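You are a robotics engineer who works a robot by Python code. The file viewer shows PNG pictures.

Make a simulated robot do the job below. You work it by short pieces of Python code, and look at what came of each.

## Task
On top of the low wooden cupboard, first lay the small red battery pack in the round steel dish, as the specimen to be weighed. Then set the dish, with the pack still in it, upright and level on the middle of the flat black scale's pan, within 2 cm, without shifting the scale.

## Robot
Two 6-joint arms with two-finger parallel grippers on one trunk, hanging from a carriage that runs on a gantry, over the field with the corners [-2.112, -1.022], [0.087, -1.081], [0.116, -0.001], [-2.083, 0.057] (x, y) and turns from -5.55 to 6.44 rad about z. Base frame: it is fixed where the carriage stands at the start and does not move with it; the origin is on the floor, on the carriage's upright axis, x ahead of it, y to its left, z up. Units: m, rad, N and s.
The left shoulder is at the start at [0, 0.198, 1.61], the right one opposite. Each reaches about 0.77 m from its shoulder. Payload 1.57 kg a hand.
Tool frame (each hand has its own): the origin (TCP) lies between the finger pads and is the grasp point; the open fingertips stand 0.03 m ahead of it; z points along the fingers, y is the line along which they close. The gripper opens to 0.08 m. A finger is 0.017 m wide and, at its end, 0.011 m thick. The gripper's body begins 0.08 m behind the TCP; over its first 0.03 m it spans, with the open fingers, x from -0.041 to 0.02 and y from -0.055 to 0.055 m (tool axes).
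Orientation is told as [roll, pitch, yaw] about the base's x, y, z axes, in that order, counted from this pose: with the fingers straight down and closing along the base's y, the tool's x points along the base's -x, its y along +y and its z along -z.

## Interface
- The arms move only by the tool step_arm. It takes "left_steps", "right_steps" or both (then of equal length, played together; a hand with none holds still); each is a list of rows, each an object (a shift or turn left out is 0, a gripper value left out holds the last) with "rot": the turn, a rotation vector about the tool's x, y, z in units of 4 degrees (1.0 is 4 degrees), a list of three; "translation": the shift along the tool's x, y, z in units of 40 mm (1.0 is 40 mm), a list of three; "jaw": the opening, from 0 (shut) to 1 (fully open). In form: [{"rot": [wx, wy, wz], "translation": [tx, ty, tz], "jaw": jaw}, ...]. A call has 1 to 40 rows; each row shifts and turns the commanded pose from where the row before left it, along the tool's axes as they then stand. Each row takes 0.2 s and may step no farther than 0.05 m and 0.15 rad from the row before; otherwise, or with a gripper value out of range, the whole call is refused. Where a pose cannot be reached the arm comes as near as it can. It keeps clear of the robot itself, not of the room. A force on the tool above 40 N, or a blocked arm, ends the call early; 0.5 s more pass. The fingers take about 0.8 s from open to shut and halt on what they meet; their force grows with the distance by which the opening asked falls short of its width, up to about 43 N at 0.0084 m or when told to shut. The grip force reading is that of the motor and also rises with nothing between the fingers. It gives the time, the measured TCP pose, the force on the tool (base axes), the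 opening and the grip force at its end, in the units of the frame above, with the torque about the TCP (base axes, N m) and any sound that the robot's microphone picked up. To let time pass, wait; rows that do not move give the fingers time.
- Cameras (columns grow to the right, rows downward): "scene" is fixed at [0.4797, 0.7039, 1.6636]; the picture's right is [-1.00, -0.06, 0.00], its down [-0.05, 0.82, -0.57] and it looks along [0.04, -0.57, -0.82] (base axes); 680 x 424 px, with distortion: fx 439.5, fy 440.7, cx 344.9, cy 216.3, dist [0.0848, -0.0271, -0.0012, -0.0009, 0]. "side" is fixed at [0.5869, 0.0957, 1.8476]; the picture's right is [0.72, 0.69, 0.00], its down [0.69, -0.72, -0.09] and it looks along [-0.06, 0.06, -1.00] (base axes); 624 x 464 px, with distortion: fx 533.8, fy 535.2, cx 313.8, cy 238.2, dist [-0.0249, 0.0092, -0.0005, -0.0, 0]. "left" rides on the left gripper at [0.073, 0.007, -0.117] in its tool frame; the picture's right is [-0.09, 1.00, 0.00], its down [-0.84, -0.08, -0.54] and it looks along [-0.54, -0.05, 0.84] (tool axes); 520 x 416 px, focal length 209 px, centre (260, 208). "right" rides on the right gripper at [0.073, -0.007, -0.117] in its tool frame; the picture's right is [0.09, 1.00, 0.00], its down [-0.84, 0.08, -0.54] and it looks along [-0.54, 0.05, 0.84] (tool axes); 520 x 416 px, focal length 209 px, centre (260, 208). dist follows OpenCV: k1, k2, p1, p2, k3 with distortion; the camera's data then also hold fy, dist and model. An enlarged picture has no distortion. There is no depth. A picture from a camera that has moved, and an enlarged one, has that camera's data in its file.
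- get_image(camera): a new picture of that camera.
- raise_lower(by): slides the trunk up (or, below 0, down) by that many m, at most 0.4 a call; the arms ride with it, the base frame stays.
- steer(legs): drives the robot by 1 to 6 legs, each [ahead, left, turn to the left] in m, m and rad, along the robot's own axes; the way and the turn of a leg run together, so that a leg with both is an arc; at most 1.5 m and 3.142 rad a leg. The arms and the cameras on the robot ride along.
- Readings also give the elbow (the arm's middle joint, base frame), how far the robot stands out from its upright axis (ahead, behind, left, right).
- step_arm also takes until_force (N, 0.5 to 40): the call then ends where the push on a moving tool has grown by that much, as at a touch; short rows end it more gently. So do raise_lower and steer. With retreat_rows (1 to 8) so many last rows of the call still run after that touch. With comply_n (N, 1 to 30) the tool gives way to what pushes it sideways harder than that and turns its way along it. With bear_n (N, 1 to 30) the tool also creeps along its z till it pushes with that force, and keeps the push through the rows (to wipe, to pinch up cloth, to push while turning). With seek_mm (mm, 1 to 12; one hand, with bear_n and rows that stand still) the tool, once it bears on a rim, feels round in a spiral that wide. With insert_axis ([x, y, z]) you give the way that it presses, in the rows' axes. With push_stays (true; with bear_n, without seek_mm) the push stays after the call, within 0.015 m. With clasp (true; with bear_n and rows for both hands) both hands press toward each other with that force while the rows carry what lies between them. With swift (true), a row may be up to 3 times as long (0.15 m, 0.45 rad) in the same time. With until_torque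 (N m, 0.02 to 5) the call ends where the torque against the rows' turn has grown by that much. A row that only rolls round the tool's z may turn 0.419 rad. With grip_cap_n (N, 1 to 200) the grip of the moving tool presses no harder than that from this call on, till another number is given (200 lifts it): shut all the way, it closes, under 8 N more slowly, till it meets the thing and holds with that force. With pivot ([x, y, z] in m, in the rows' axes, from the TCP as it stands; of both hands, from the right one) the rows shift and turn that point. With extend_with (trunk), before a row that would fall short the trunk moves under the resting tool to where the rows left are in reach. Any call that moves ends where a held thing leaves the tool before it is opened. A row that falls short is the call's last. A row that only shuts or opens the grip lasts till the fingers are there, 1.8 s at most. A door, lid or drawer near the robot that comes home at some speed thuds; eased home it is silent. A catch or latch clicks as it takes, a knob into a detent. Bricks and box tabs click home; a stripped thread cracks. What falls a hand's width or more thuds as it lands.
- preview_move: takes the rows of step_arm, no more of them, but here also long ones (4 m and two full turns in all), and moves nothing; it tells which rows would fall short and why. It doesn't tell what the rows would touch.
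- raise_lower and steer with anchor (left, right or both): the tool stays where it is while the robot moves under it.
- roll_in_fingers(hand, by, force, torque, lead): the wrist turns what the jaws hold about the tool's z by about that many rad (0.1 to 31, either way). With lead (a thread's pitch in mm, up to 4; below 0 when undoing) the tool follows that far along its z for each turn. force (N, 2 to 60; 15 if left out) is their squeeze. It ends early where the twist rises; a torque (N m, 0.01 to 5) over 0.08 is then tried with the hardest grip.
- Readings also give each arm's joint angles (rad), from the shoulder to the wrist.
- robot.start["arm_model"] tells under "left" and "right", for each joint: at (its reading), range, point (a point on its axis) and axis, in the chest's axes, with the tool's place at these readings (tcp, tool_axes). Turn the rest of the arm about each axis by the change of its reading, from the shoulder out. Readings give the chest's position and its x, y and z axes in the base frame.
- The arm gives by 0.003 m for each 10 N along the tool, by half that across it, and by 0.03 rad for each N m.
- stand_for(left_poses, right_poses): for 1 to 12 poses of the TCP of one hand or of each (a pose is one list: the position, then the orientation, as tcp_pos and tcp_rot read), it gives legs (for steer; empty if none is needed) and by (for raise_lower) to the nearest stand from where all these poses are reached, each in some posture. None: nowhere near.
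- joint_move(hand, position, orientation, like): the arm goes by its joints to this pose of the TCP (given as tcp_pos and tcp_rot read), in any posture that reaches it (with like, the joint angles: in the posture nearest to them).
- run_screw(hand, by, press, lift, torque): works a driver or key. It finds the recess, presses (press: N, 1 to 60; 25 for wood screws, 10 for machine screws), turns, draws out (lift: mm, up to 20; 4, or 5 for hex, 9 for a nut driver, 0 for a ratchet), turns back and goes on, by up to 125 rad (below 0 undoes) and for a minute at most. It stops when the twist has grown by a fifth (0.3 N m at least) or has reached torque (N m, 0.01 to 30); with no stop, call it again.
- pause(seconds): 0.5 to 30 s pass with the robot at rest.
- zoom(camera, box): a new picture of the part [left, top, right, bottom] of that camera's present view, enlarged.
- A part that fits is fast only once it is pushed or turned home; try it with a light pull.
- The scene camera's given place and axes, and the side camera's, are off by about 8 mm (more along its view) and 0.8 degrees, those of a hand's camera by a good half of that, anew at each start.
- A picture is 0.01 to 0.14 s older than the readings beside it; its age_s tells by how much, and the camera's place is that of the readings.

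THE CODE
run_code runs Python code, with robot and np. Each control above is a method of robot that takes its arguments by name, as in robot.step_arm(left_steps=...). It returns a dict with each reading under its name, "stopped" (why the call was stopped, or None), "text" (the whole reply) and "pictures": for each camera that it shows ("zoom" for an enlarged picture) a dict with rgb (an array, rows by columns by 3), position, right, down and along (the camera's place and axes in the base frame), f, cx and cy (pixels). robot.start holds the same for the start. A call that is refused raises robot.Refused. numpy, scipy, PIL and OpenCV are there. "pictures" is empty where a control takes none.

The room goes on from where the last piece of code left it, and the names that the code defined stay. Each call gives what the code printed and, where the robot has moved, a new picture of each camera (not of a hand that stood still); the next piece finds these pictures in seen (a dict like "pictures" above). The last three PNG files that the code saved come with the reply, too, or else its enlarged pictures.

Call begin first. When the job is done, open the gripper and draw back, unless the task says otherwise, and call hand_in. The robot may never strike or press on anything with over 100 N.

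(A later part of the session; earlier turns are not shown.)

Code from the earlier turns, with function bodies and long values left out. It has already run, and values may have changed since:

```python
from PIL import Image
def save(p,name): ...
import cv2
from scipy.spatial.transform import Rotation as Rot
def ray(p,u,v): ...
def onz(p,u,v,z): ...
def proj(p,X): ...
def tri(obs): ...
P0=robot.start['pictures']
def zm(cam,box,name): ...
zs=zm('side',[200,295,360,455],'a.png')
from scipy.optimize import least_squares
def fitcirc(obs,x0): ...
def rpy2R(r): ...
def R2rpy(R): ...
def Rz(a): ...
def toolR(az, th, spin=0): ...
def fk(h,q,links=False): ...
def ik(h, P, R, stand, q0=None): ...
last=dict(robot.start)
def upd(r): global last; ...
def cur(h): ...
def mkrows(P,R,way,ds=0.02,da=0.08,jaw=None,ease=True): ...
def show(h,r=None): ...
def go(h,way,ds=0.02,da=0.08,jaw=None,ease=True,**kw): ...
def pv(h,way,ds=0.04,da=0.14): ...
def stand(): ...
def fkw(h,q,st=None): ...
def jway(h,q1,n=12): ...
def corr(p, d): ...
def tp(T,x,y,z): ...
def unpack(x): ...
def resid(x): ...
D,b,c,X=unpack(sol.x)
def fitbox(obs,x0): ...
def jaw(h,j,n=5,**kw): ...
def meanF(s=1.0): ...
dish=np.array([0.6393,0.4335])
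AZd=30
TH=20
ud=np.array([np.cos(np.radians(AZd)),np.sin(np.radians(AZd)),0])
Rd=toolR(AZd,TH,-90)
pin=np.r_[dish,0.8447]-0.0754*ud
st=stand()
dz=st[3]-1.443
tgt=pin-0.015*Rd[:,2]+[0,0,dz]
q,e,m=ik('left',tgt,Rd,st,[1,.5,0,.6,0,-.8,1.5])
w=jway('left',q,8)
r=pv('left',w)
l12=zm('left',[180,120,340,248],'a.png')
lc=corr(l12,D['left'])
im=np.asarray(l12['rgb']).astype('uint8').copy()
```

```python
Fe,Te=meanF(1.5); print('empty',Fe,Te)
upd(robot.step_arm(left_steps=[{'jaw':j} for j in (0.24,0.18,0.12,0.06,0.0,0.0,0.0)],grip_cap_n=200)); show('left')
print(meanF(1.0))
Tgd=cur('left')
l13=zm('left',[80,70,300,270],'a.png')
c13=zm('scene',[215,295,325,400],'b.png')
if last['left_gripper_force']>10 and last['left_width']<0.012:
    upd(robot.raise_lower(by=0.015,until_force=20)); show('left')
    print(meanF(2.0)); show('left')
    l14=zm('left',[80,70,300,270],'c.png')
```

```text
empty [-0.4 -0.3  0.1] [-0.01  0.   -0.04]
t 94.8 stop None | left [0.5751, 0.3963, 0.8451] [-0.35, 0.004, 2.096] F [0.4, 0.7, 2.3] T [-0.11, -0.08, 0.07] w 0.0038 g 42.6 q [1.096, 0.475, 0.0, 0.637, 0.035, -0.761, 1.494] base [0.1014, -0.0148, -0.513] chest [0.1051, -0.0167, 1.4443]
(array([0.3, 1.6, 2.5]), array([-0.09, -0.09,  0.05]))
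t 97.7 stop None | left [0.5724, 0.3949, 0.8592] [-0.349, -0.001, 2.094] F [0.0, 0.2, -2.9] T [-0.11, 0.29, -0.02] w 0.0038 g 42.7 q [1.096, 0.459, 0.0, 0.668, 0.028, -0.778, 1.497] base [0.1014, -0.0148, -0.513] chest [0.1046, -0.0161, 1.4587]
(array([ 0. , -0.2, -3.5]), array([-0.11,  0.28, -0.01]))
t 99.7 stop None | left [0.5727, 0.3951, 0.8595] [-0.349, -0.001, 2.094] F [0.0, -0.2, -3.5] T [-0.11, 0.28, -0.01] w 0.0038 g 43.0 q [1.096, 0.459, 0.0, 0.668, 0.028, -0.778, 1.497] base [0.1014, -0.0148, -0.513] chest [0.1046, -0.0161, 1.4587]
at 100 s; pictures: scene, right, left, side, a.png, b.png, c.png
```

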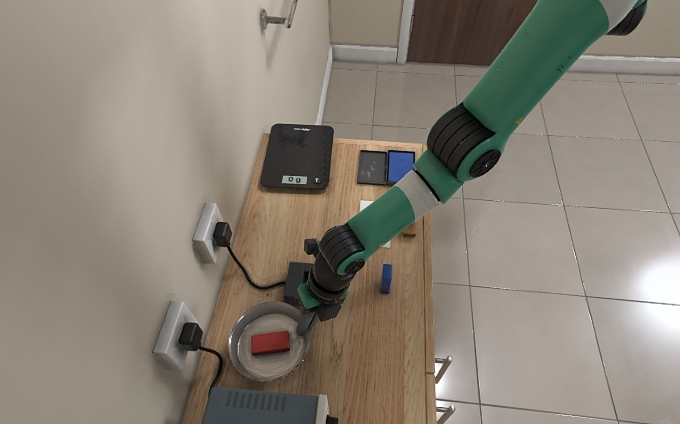

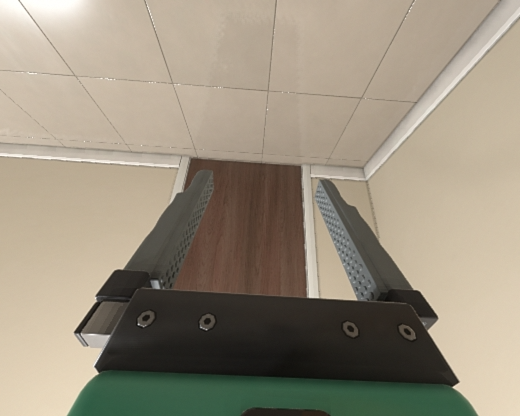

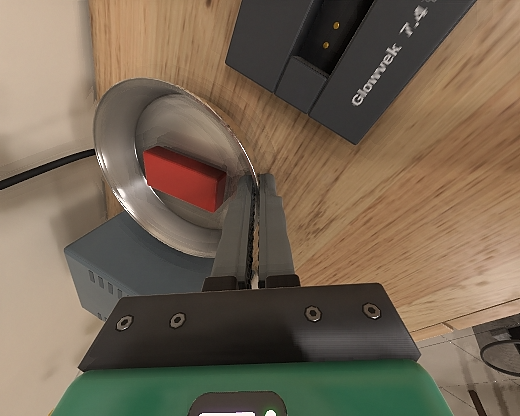

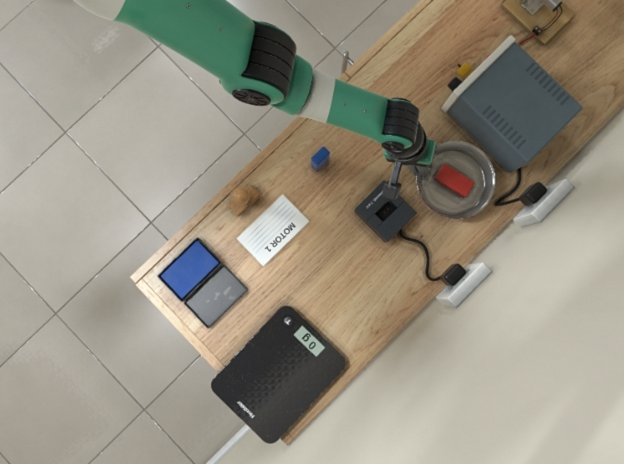

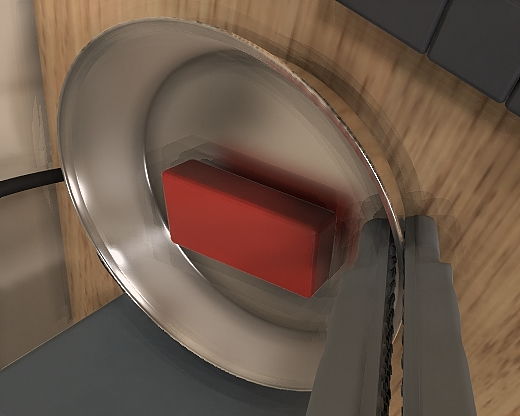

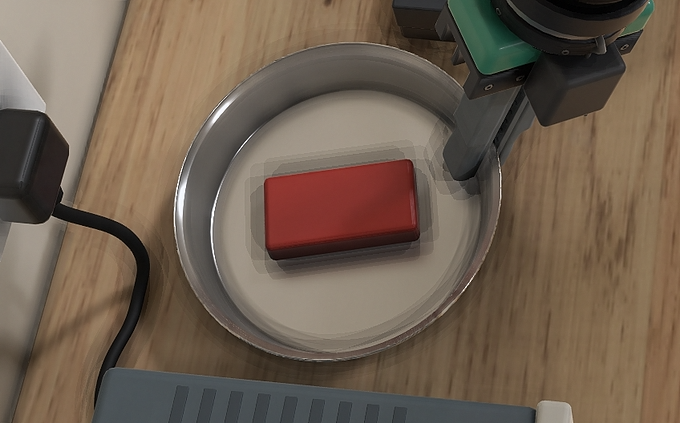

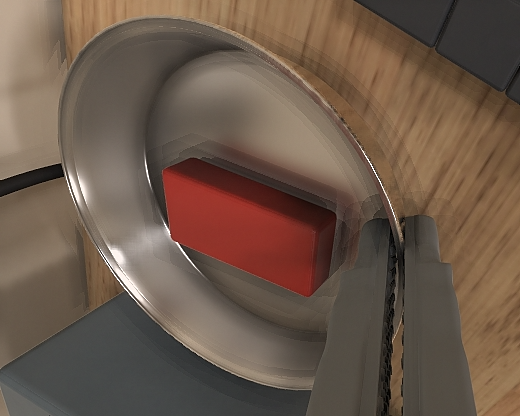

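```python
upd(robot.raise_lower(by=0.06,until_force=8)); show('left')
T15=cur('left')
l15=zm('left',[80,70,300,270],'a.png')
s15=zm('side',[405,120,520,230],'b.png')
c15=zm('scene',[205,275,325,390],'c.png')
```

```text
t 104.2 stop None | left [0.5739, 0.3945, 0.9187] [-0.349, -0.001, 2.094] F [0.3, 0.9, -3.4] T [-0.13, 0.2, 0.0] w 0.0038 g 43.2 q [1.094, 0.469, 0.0, 0.641, 0.028, -0.761, 1.497] base [0.1014, -0.0148, -0.513] chest [0.105, -0.0147, 1.5201]
at 104 s; pictures: scene, right, left, side, a.png, b.png, c.png
```

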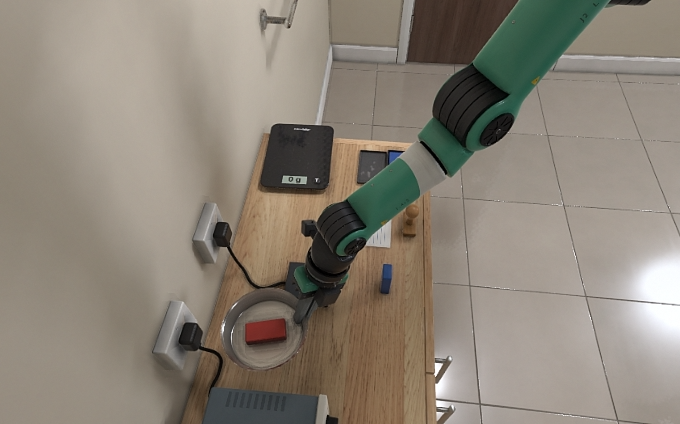

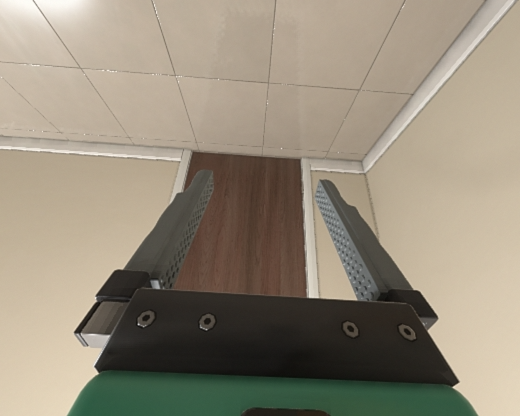

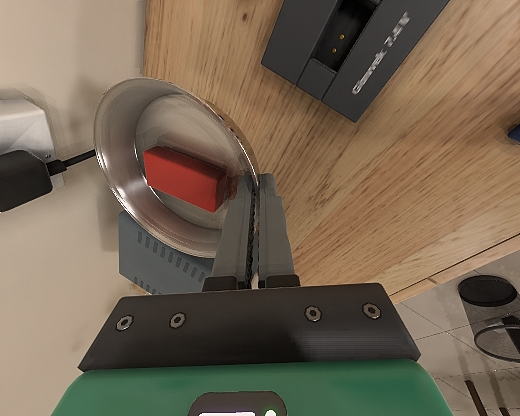

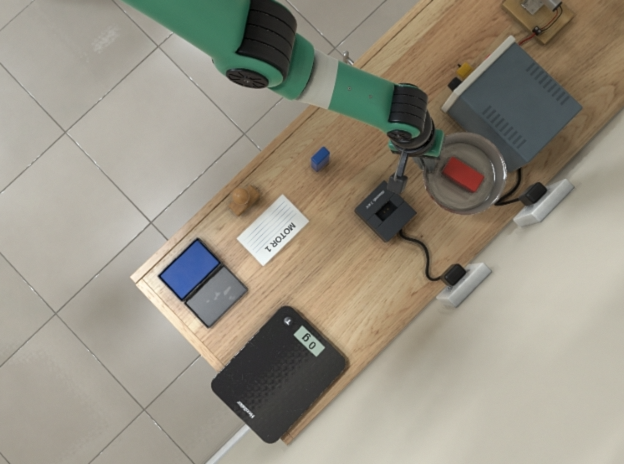

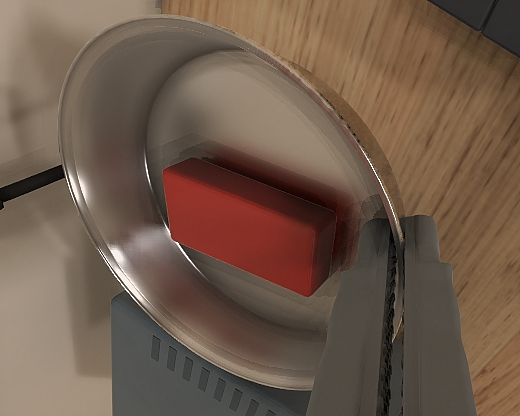

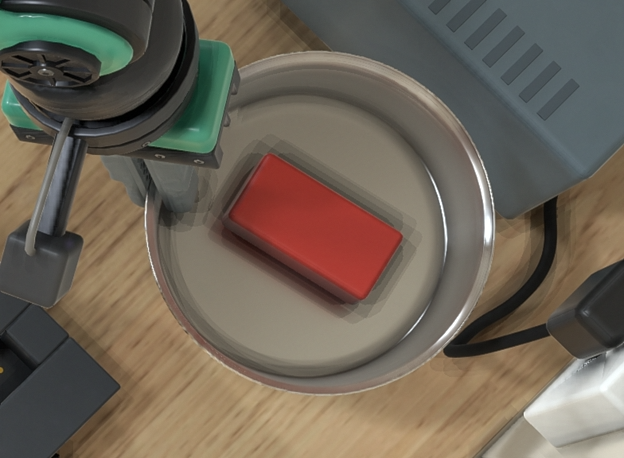

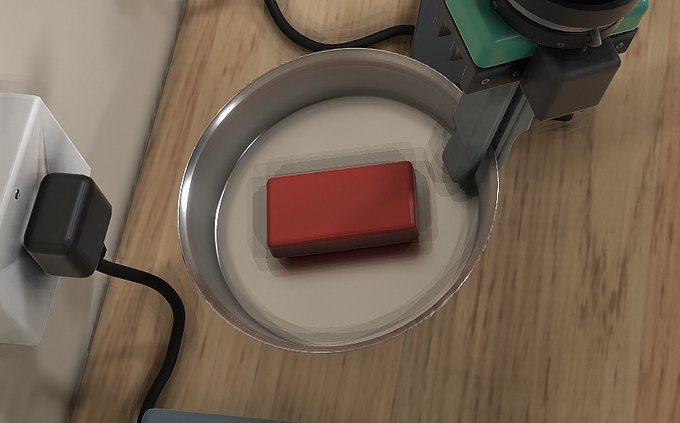

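```python
def fit3(obs,x0,r=0.0749):
    a=np.linspace(0,2*np.pi,1441)
    def rs(x):
        Rr_=Rot.from_rotvec([x[3],x[4],0]).as_matrix()
        C=x[:3]+(Rr_@np.array([r*np.cos(a),r*np.sin(a),0*a])).T
        out=[]
        for k,p,uvs in obs:
            pc=corr(p,D[k]); Y=C-pc['position']; z=Y@pc['along']
            U=np.c_[pc['cx']+pc['f']*(Y@pc['right'])/z,pc['cy']+pc['f']*(Y@pc['down'])/z]
            for uv in uvs:
                i=min(np.argmin(((U-uv)**2).sum(1)),len(a)-2); t=U[i+1]-U[i]; t/=np.linalg.norm(t); e=np.array(uv)-U[i]
                out.append((t[0]*e[1]-t[1]*e[0])*z[i]/pc['f']*1000)
        return out
    s=least_squares(rs,x0,x_scale=0.01,diff_step=None); return s.x,np.round(s.fun,1)
x15,rr=fit3([('left',l15,[(58,125),(160,14),(90,42),(250,43),(350,135),(105,262),(200,356),(290,390)]),('side',s15,[(320,51),(495,232),(325,394),(146,235),(450,108),(446,342),(200,345)]),('scene',c15,[(178,212),(350,48),(325,352),(498,195),(232,97),(210,298),(455,292)])],[0.64,0.43,0.915,0,0])
print(x15,np.degrees(x15[3:]),rr)
dishT=T15[1].T@(x15[:3]-T15[0]); nT=T15[1].T@Rot.from_rotvec([x15[3],x15[4],0]).apply([0,0,1]); print(dishT,nT)
```

```text
[0.6377 0.4279 0.9167 0.0066 0.002 ] [0.3807 0.1121] [ 0.1  0.6 -0.3 -0.2 -0.9  0.3  0.  -0.8 -0.6 -0.2 -0.6 -0.2  0.3 -1.2 -0.2  0.4 -1.1 -0.5 -0.7 -0.2 -1.4 -0.6]
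[ 0.0029 -0.067   0.0265] [ 0.0057 -0.3404 -0.9403]
at 104 s; pictures: none, as the robot has not moved
```

```python
def drive(dx,dy,**kw):
    h=last['robot x, y, heading'][2]; d=Rz(h).T@np.array([dx,dy,0])
    upd(robot.steer(legs=[[float(d[0]),float(d[1]),0]],**kw)); show('left'); print('dish',tp(cur('left'),*dishT))
drive(-0.06,-0.03)
if not last['stopped']: drive(0,-0.20)
if not last['stopped']: drive(0,-0.20)
l16=zm('left',[80,70,300,270],'a.png')
```

```text
t 105.6 stop None | left [0.5142, 0.3658, 0.9185] [-0.349, -0.001, 2.094] F [0.2, -0.4, -3.6] T [-0.11, 0.24, -0.03] w 0.0038 g 42.6 q [1.094, 0.464, 0.0, 0.651, 0.028, -0.766, 1.497] base [0.0463, -0.0464, -0.512] chest [0.046, -0.0455, 1.52]
dish [0.578  0.3992 0.9165]
t 107.4 stop None | left [0.5149, 0.1692, 0.9202] [-0.349, -0.001, 2.094] F [-0.8, 0.0, -3.5] T [-0.11, 0.24, -0.04] w 0.0038 g 42.5 q [1.094, 0.459, 0.0, 0.663, 0.028, -0.771, 1.497] base [0.0452, -0.2427, -0.514] chest [0.0469, -0.2388, 1.519]
dish [0.5787 0.2026 0.9182]
t 109.1 stop None | left [0.5127, -0.0295, 0.92] [-0.349, -0.001, 2.092] F [-0.2, 0.6, -3.3] T [-0.13, 0.21, 0.01] w 0.0038 g 42.5 q [1.096, 0.452, 0.0, 0.681, 0.028, -0.782, 1.497] base [0.043, -0.4383, -0.516] chest [0.0449, -0.441, 1.5198]
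dish [0.5766 0.0038 0.918 ]
at 109 s; pictures: scene, right, left, side, a.png
```

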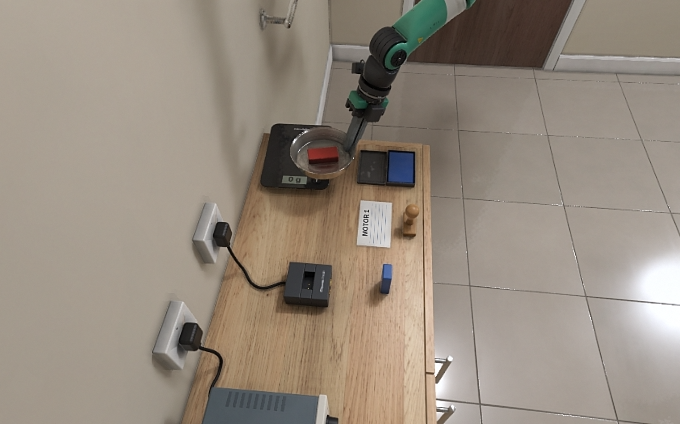

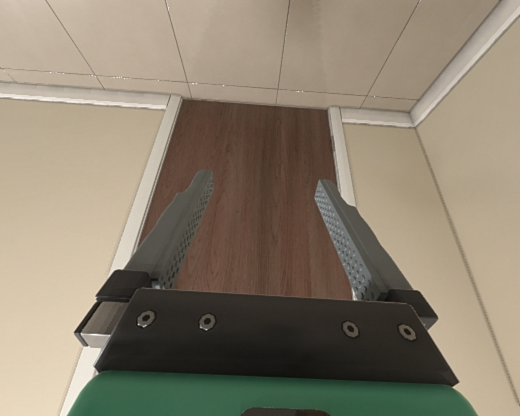

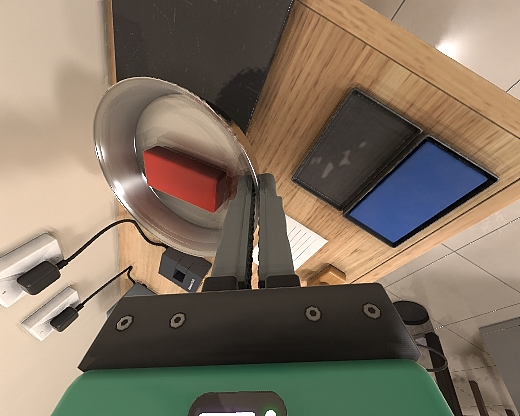

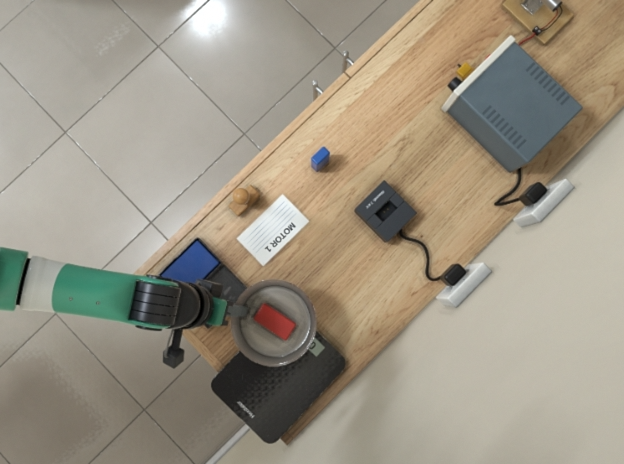

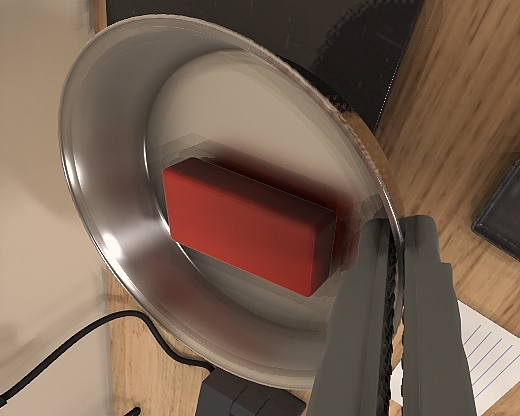

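```python
goal=np.array([0.6525,-0.070])
upd(robot.steer(legs=[[0,0,-0.075]])); show('left')
e=goal-tp(cur('left'),*dishT)[:2]; print(e)
drive(e[0],e[1])
upd(robot.raise_lower(by=-0.038,until_force=6)); show('left')
print('dish',tp(cur('left'),*dishT),cur('left')[1]@nT)
s17=zm('side',[200,295,360,455],'a.png')
c17=zm('scene',[250,112,346,202],'b.png')
```

```text
t 110.1 stop None | left [0.5421, -0.0671, 0.92] [-0.349, -0.001, 2.015] F [-0.6, 0.7, -3.1] T [-0.16, 0.2, 0.01] w 0.0038 g 42.5 q [1.096, 0.445, 0.0, 0.693, 0.028, -0.787, 1.497] base [0.0464, -0.4427, -0.586] chest [0.0449, -0.4407, 1.5198]
[ 0.0441 -0.0312]
t 111.3 stop None | left [0.5865, -0.1, 0.9207] [-0.349, -0.001, 2.014] F [0.3, -1.0, -4.3] T [-0.09, 0.23, -0.01] w 0.0038 g 43.3 q [1.096, 0.438, 0.0, 0.705, 0.028, -0.792, 1.497] base [0.0894, -0.471, -0.594] chest [0.0901, -0.4706, 1.5185]
dish [ 0.6528 -0.0718  0.9187]
t 114.8 stop None | left [0.5849, -0.1003, 0.8827] [-0.349, 0.001, 2.013] F [-0.1, 0.0, -4.2] T [-0.13, 0.25, 0.01] w 0.0038 g 43.1 q [1.096, 0.44, 0.0, 0.695, 0.028, -0.785, 1.496] base [0.0895, -0.4711, -0.594] chest [0.0896, -0.4717, 1.4837]
dish [ 0.6512 -0.0721  0.8807] [ 0.0006 -0.005   1.    ]
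at 115 s; pictures: scene, right, left, side, a.png, b.png
```

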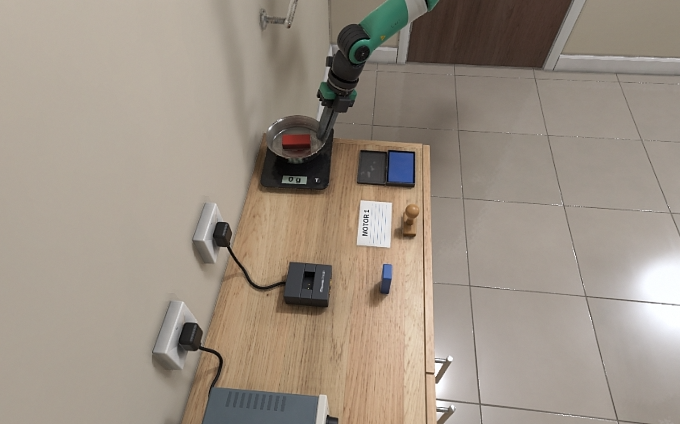

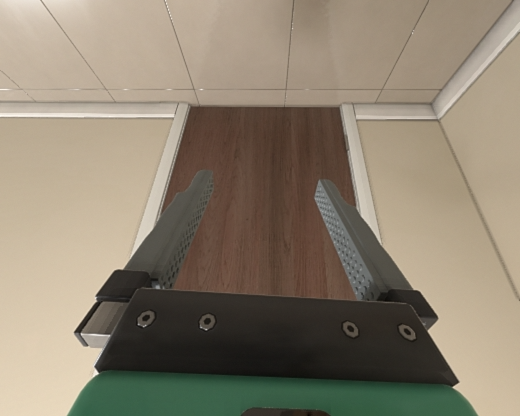

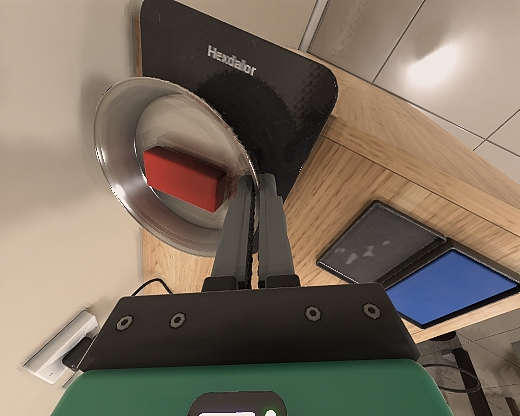

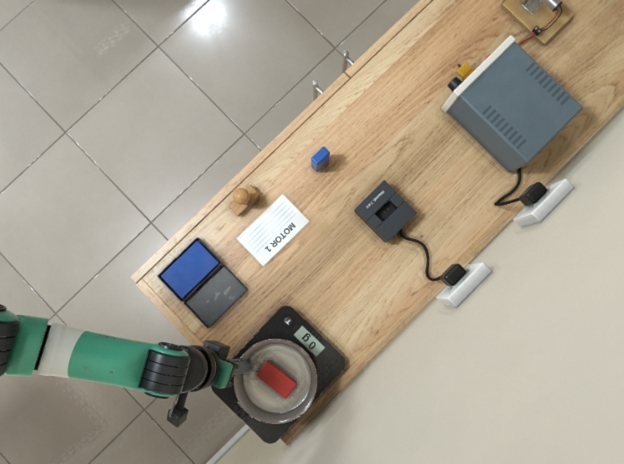

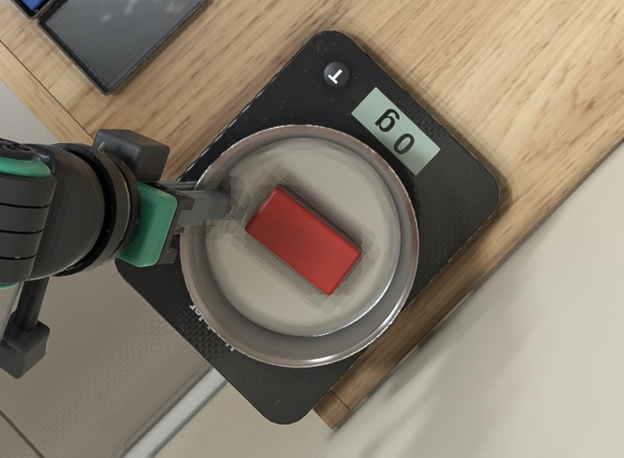

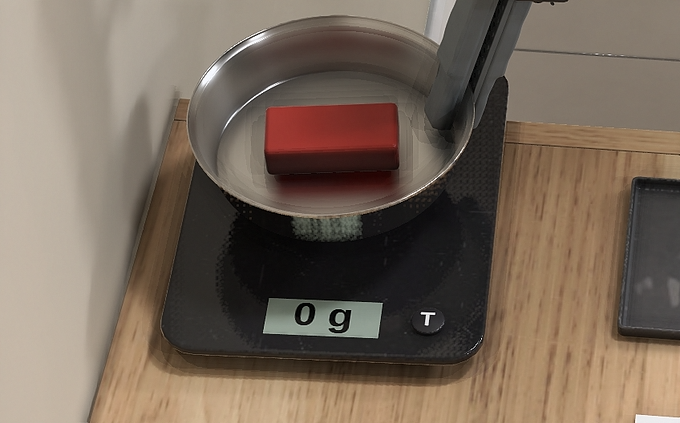

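```python
x17,rr=fit3([('side',s17,[(300,124),(420,245),(302,367),(180,250),(385,160),(386,330),(214,330)]),('scene',c17,[(187,120),(340,15),(315,217),(475,110),(240,42),(225,193),(430,182)])],[0.652,-0.07,0.88,0,0]); print(x17,rr)
upd(robot.raise_lower(by=-0.02,until_force=4)); show('left')
P,R=cur('left'); dc=tp((P,R),*dishT); print('dish',dc)
e=goal-dc[:2]
if dc[2]>0.859: go('left',[(P+[e[0],e[1],0],R)],0.002,0.05,until_force=4)
print('dish',tp(cur('left'),*dishT), meanF(1.0))
for k in range(10):
    upd(robot.step_arm(left_steps=[{'translation':[float(x) for x in cur('left')[1].T@np.array([0,0,-0.0005])/0.04]}]*2,until_force=7))
    st_=last['stopped']; F,T=meanF(0.8); print(tp(cur('left'),*dishT),F,T,last['left_joint angles'][3],st_)
    if F[2]>-1.2 or st_: break
c18=zm('scene',[250,112,346,202],'b.png')
```

```text
[ 0.6533 -0.0703  0.8811  0.0171  0.0261] [-0.1 -0.1 -0.1  0.  -0.4  0.  -0.4 -0.2 -0.2 -0.2  0.5  0.6  0.6 -0.2]
t 117.0 stop the force on the tool changed by as much as was asked; the commanded pose is now the measured one | left [0.5857, -0.1012, 0.8619] [-0.351, 0.0, 2.014] F [0.2, 0.2, -3.9] T [-0.1, 0.24, -0.01] w 0.0038 g 42.7 q [1.094, 0.435, 0.0, 0.709, 0.026, -0.792, 1.499] base [0.0895, -0.4711, -0.594] chest [0.0906, -0.4718, 1.4628]
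dish [ 0.652 -0.073  0.86 ]
t 118.6 stop None | left [0.5862, -0.0976, 0.8632] [-0.351, 0.0, 2.014] F [0.3, 0.7, -3.3] T [-0.14, 0.26, -0.01] w 0.0038 g 42.3 q [1.101, 0.456, 0.0, 0.674, 0.031, -0.778, 1.489] base [0.0895, -0.4711, -0.594] chest [0.0907, -0.4718, 1.4628]
dish [ 0.6525 -0.0694  0.8613] (array([ 0.5, -0.6, -2.4]), array([-0.11,  0.26, -0.03]))
[ 0.6529 -0.0697  0.8609] [ 0.4 -1.  -3.1] [-0.15  0.21 -0.01] 0.667 None
[ 0.6537 -0.0688  0.86  ] [-1.6 -1.6  2.8] [-0.18  0.05 -0.03] 0.67 None
at 123 s; pictures: scene, right, left, side, b.png
```

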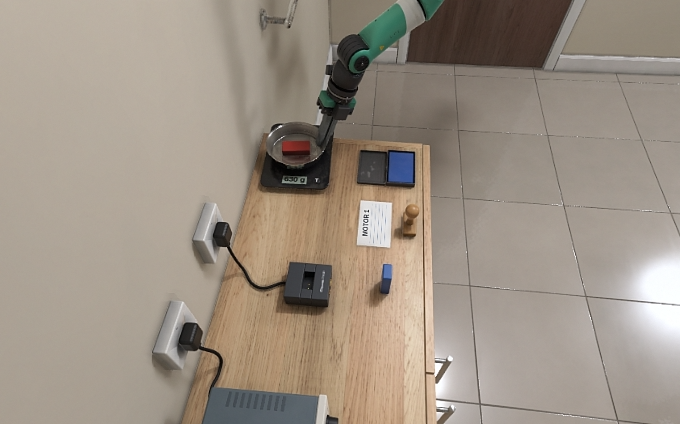

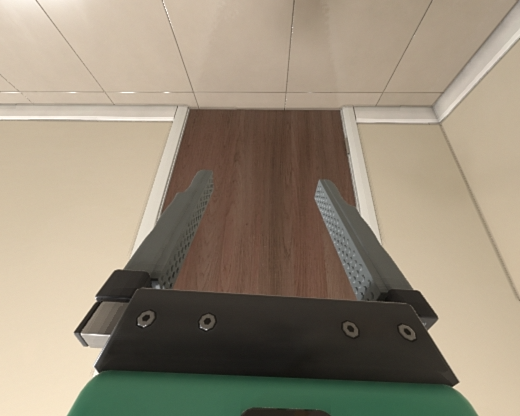

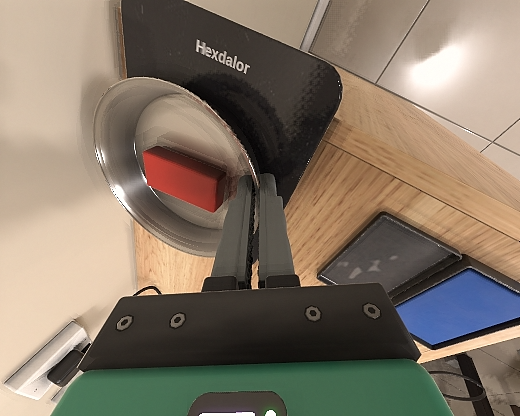

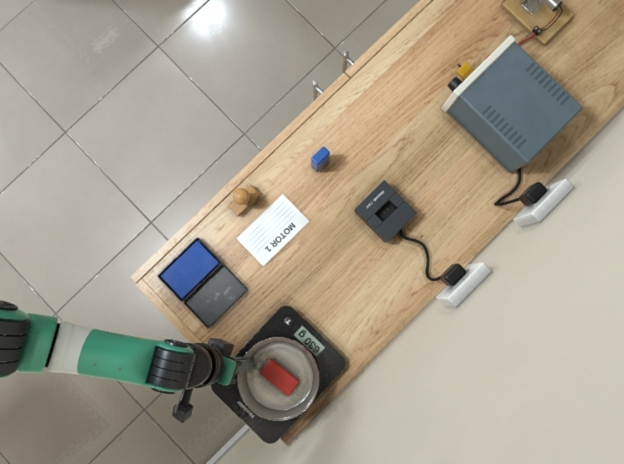

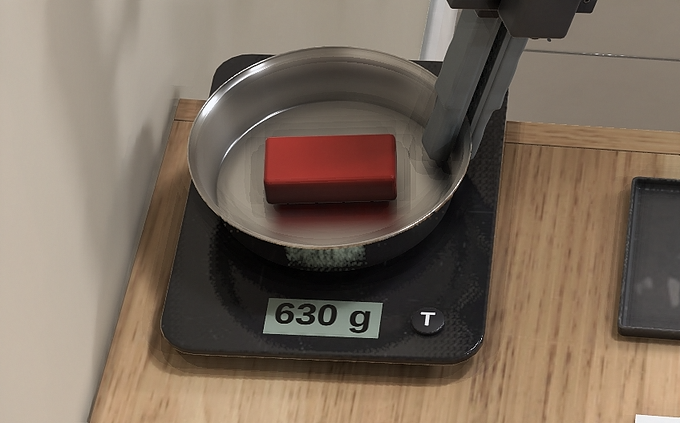

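```python
upd(robot.step_arm(left_steps=[{'jaw':j} for j in (0.05,0.09,0.13,0.17,0.21,0.25,0.27,0.27,0.27)])); show('left')
print(meanF(1.0))
c19=zm('scene',[250,112,346,202],'a.png')
P,R=cur('left')
r=pv('left',[(P-0.013*R[:,2],R)])
if 'every row is in reach' in r['text']:
    go('left',[(P-0.013*R[:,2],R)],0.003,0.05,until_force=4)
l19=zm('left',[180,120,340,248],'b.png')
```

```text
t 126.0 stop None | left [0.587, -0.0974, 0.8619] [-0.355, -0.001, 2.013] F [-1.0, 0.1, -0.2] T [-0.01, 0.01, 0.0] w 0.0216 g 0.1 q [1.1, 0.447, 0.0, 0.682, 0.028, -0.771, 1.492] base [0.0895, -0.4711, -0.594] chest [0.0908, -0.4716, 1.4628]
(array([-0.4,  0.3, -1.2]), array([ 0.01, -0.01,  0.  ]))
every row is in reach
t 128.7 stop None | left [0.5824, -0.0998, 0.8729] [-0.355, -0.001, 2.013] F [0.3, -0.2, -0.2] T [-0.03, 0.01, 0.03] w 0.0216 g 0.1 q [1.1, 0.384, 0.0, 0.841, 0.026, -0.871, 1.496] base [0.0895, -0.4711, -0.594] chest [0.0908, -0.4716, 1.4628]
at 129 s; pictures: scene, left, side, a.png, b.png
```

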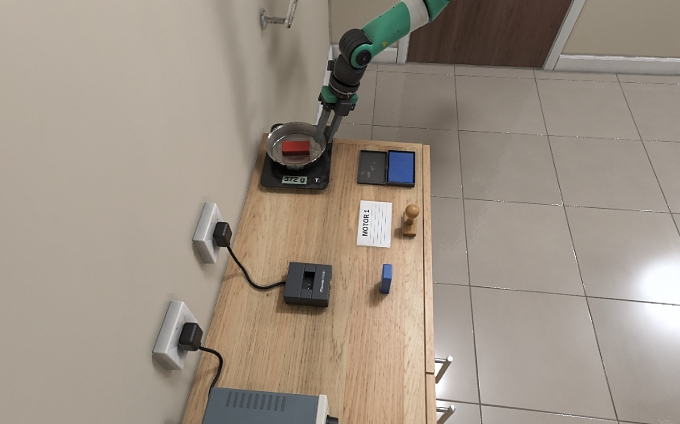

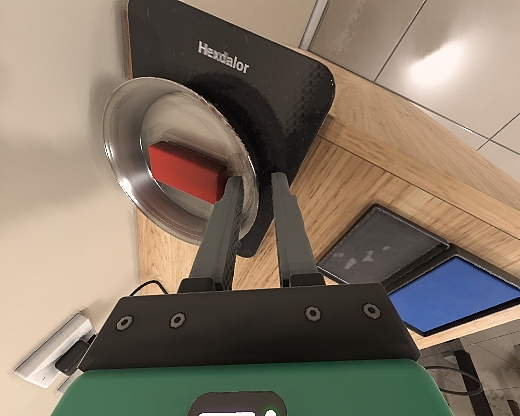

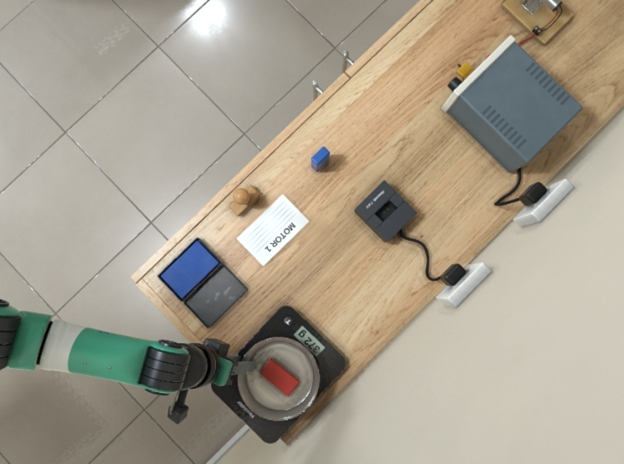

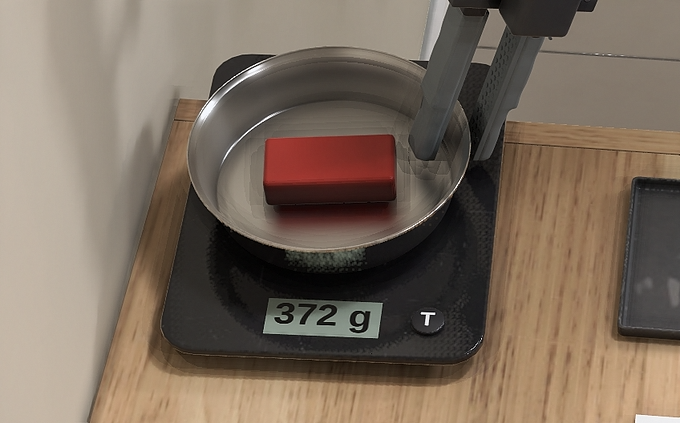

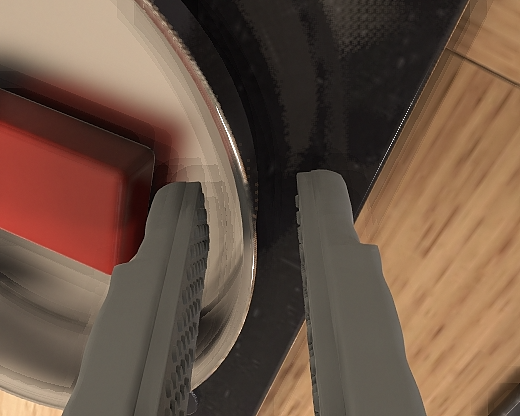

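```python
jaw('left',0.35,3)
upd(robot.raise_lower(by=0.03,until_force=5)); show('left')
assert not last['stopped']
upd(robot.raise_lower(by=0.10)); show('left')
jaw('left',1.0,4)
drive(-0.25,0.0)
upd(robot.pause(seconds=2))
s20=zm('side',[200,295,360,455],'a.png')
c20=zm('scene',[250,112,346,202],'b.png')
A=np.asarray(P0['side']['rgb']).astype('uint8'); B=np.asarray(robot.get_image(camera='side')['pictures']['side']['rgb']).astype('uint8')
Image.fromarray(np.hstack([A,B])).save('c.png')
```

```text
t 129.7 stop None | left [0.5826, -0.0998, 0.873] [-0.348, -0.006, 2.014] F [0.0, -0.7, -0.7] T [0.01, -0.01, 0.02] w 0.0278 g 0.1 q [1.098, 0.393, 0.0, 0.833, 0.019, -0.876, 1.499] base [0.0895, -0.4711, -0.594] chest [0.0908, -0.4717, 1.4628]
t 132.2 stop None | left [0.5828, -0.0993, 0.9025] [-0.35, -0.005, 2.013] F [0.4, 0.6, -0.6] T [0.0, 0.04, 0.01] w 0.0278 g 0.0 q [1.098, 0.387, 0.0, 0.846, 0.019, -0.887, 1.499] base [0.0895, -0.4711, -0.594] chest [0.0901, -0.4696, 1.4903]
t 133.9 stop None | left [0.5824, -0.1004, 1.0018] [-0.346, -0.004, 2.014] F [0.1, 0.4, 0.8] T [0.02, 0.0, 0.03] w 0.0278 g 0.1 q [1.098, 0.394, 0.0, 0.822, 0.021, -0.869, 1.499] base [0.0895, -0.4711, -0.594] chest [0.0894, -0.4703, 1.5928]
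t 135.3 stop None | left [0.5828, -0.0995, 1.0029] [-0.346, -0.004, 2.014] F [0.6, 0.4, 0.2] T [0.0, 0.0, 0.01] w 0.0799 g 0.0 q [1.098, 0.393, 0.0, 0.831, 0.019, -0.876, 1.499] base [0.0895, -0.4711, -0.594] chest [0.0894, -0.4703, 1.5925]
t 137.3 stop None | left [0.331, -0.0991, 1.0024] [-0.348, -0.004, 2.019] F [1.0, -0.5, -0.6] T [0.01, 0.02, 0.03] w 0.0799 g 0.1 q [1.098, 0.393, 0.0, 0.831, 0.021, -0.876, 1.499] base [-0.1565, -0.4694, -0.592] chest [-0.1591, -0.4712, 1.5929]
dish [ 0.3971 -0.0705  1.0003]
at 139 s; pictures: scene, right, left, side, a.png, b.png, c.png
```

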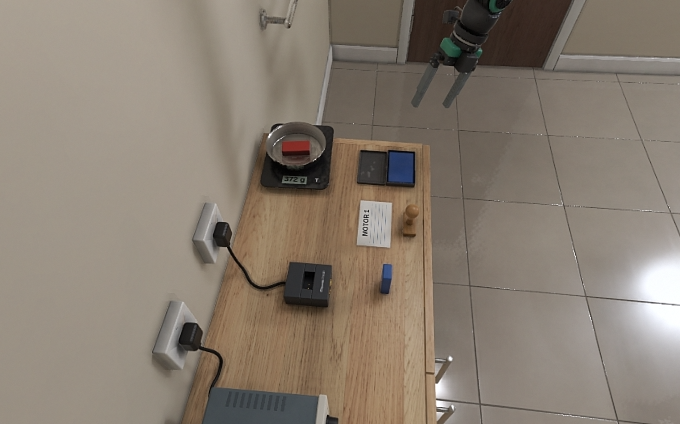

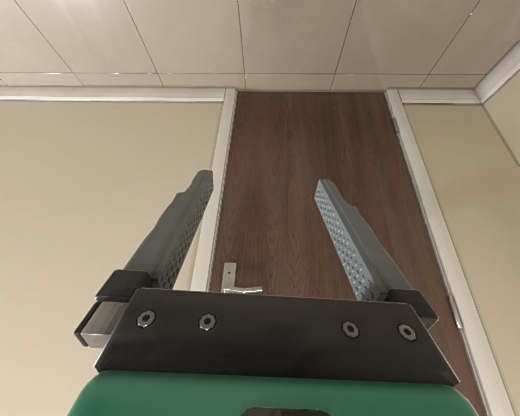

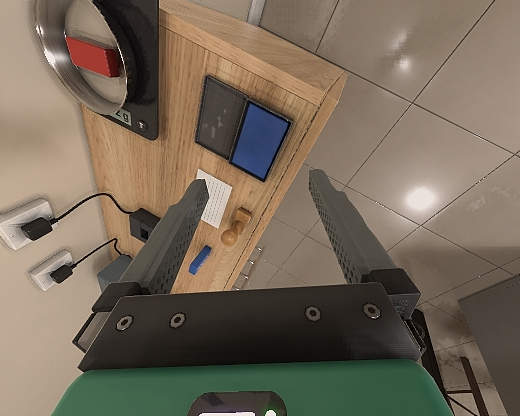

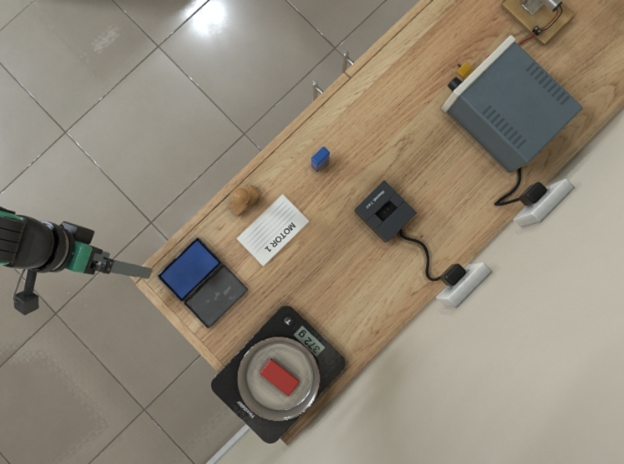

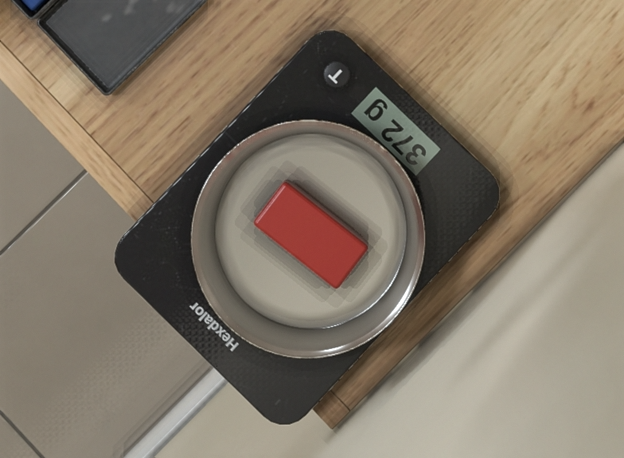

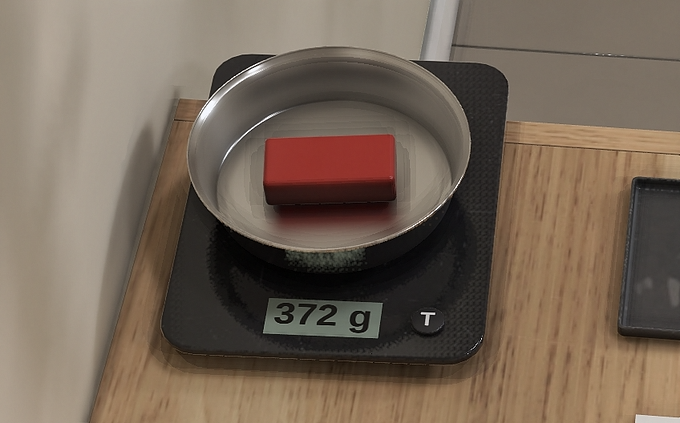

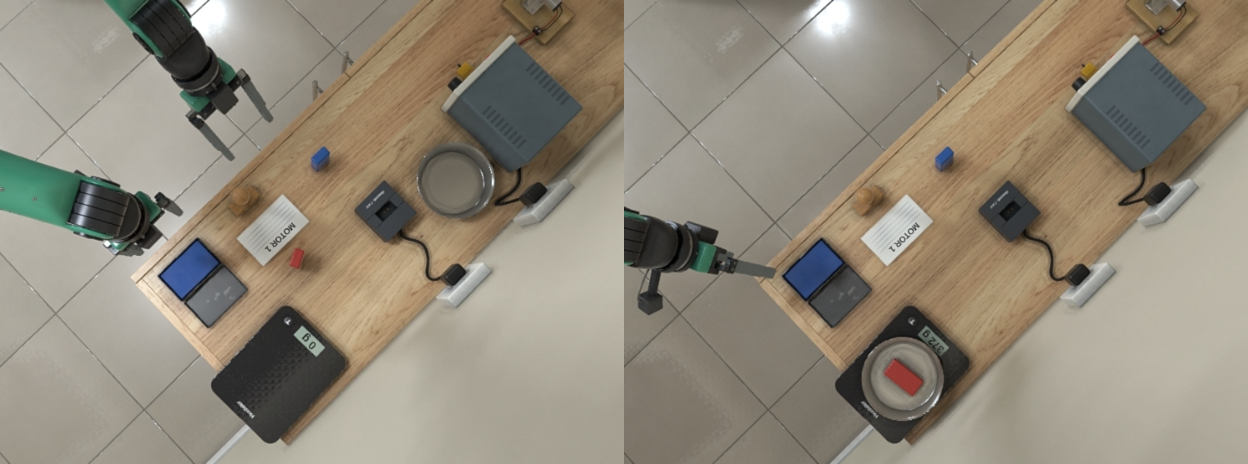

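```python
x20,rr=fit3([('side',s20,[(308,120),(425,238),(308,357),(191,240),(391,155),(391,322),(225,322)]),('scene',c20,[(188,150),(338,46),(320,249),(471,140),(243,70),(225,226),(430,212)])],[0.652,-0.07,0.858,0,0])
pan=np.mean([onz(corr(s20,D['side']),u,v,0.8184) for u,v in [(311,37),(120,241),(120,275),(268,417),(304,417),(495,212),(494,178),(345,36)]],0)
print('dish',x20[:3],'tilt deg',np.degrees(np.hypot(*x20[3:])),'pan',pan,'offset mm',1000*np.linalg.norm(x20[:2]-pan[:2]),rr)
g=lambda p:cv2.cvtColor(np.asarray(p['rgb']).astype('uint8'),cv2.COLOR_RGB2GRAY).astype(np.float32)
for sl in [(slice(20,100),slice(290,370)),(slice(370,440),slice(245,330))]:
    print('scale shift px',cv2.phaseCorrelate(g(zs)[sl],g(s20)[sl])[0])
```

```text
dish [ 0.6555 -0.0671  0.861 ] tilt deg 1.7381210344369091 pan [ 0.6524 -0.0687  0.8184] offset mm 3.541444133290159 [-0.3 -0.5 -0.6 -0.3 -0.7 -0.3 -0.7 -0.3 -0.3 -0.4  0.1  1.1  0.9 -0.1]
scale shift px (0.04605833038884555, -0.024271732902583665)
scale shift px (0.009055383975045572, 0.020106913706563034)
at 139 s; pictures: none, as the robot has not moved
```

Request:
hand_in()

```text
Handed in.
```

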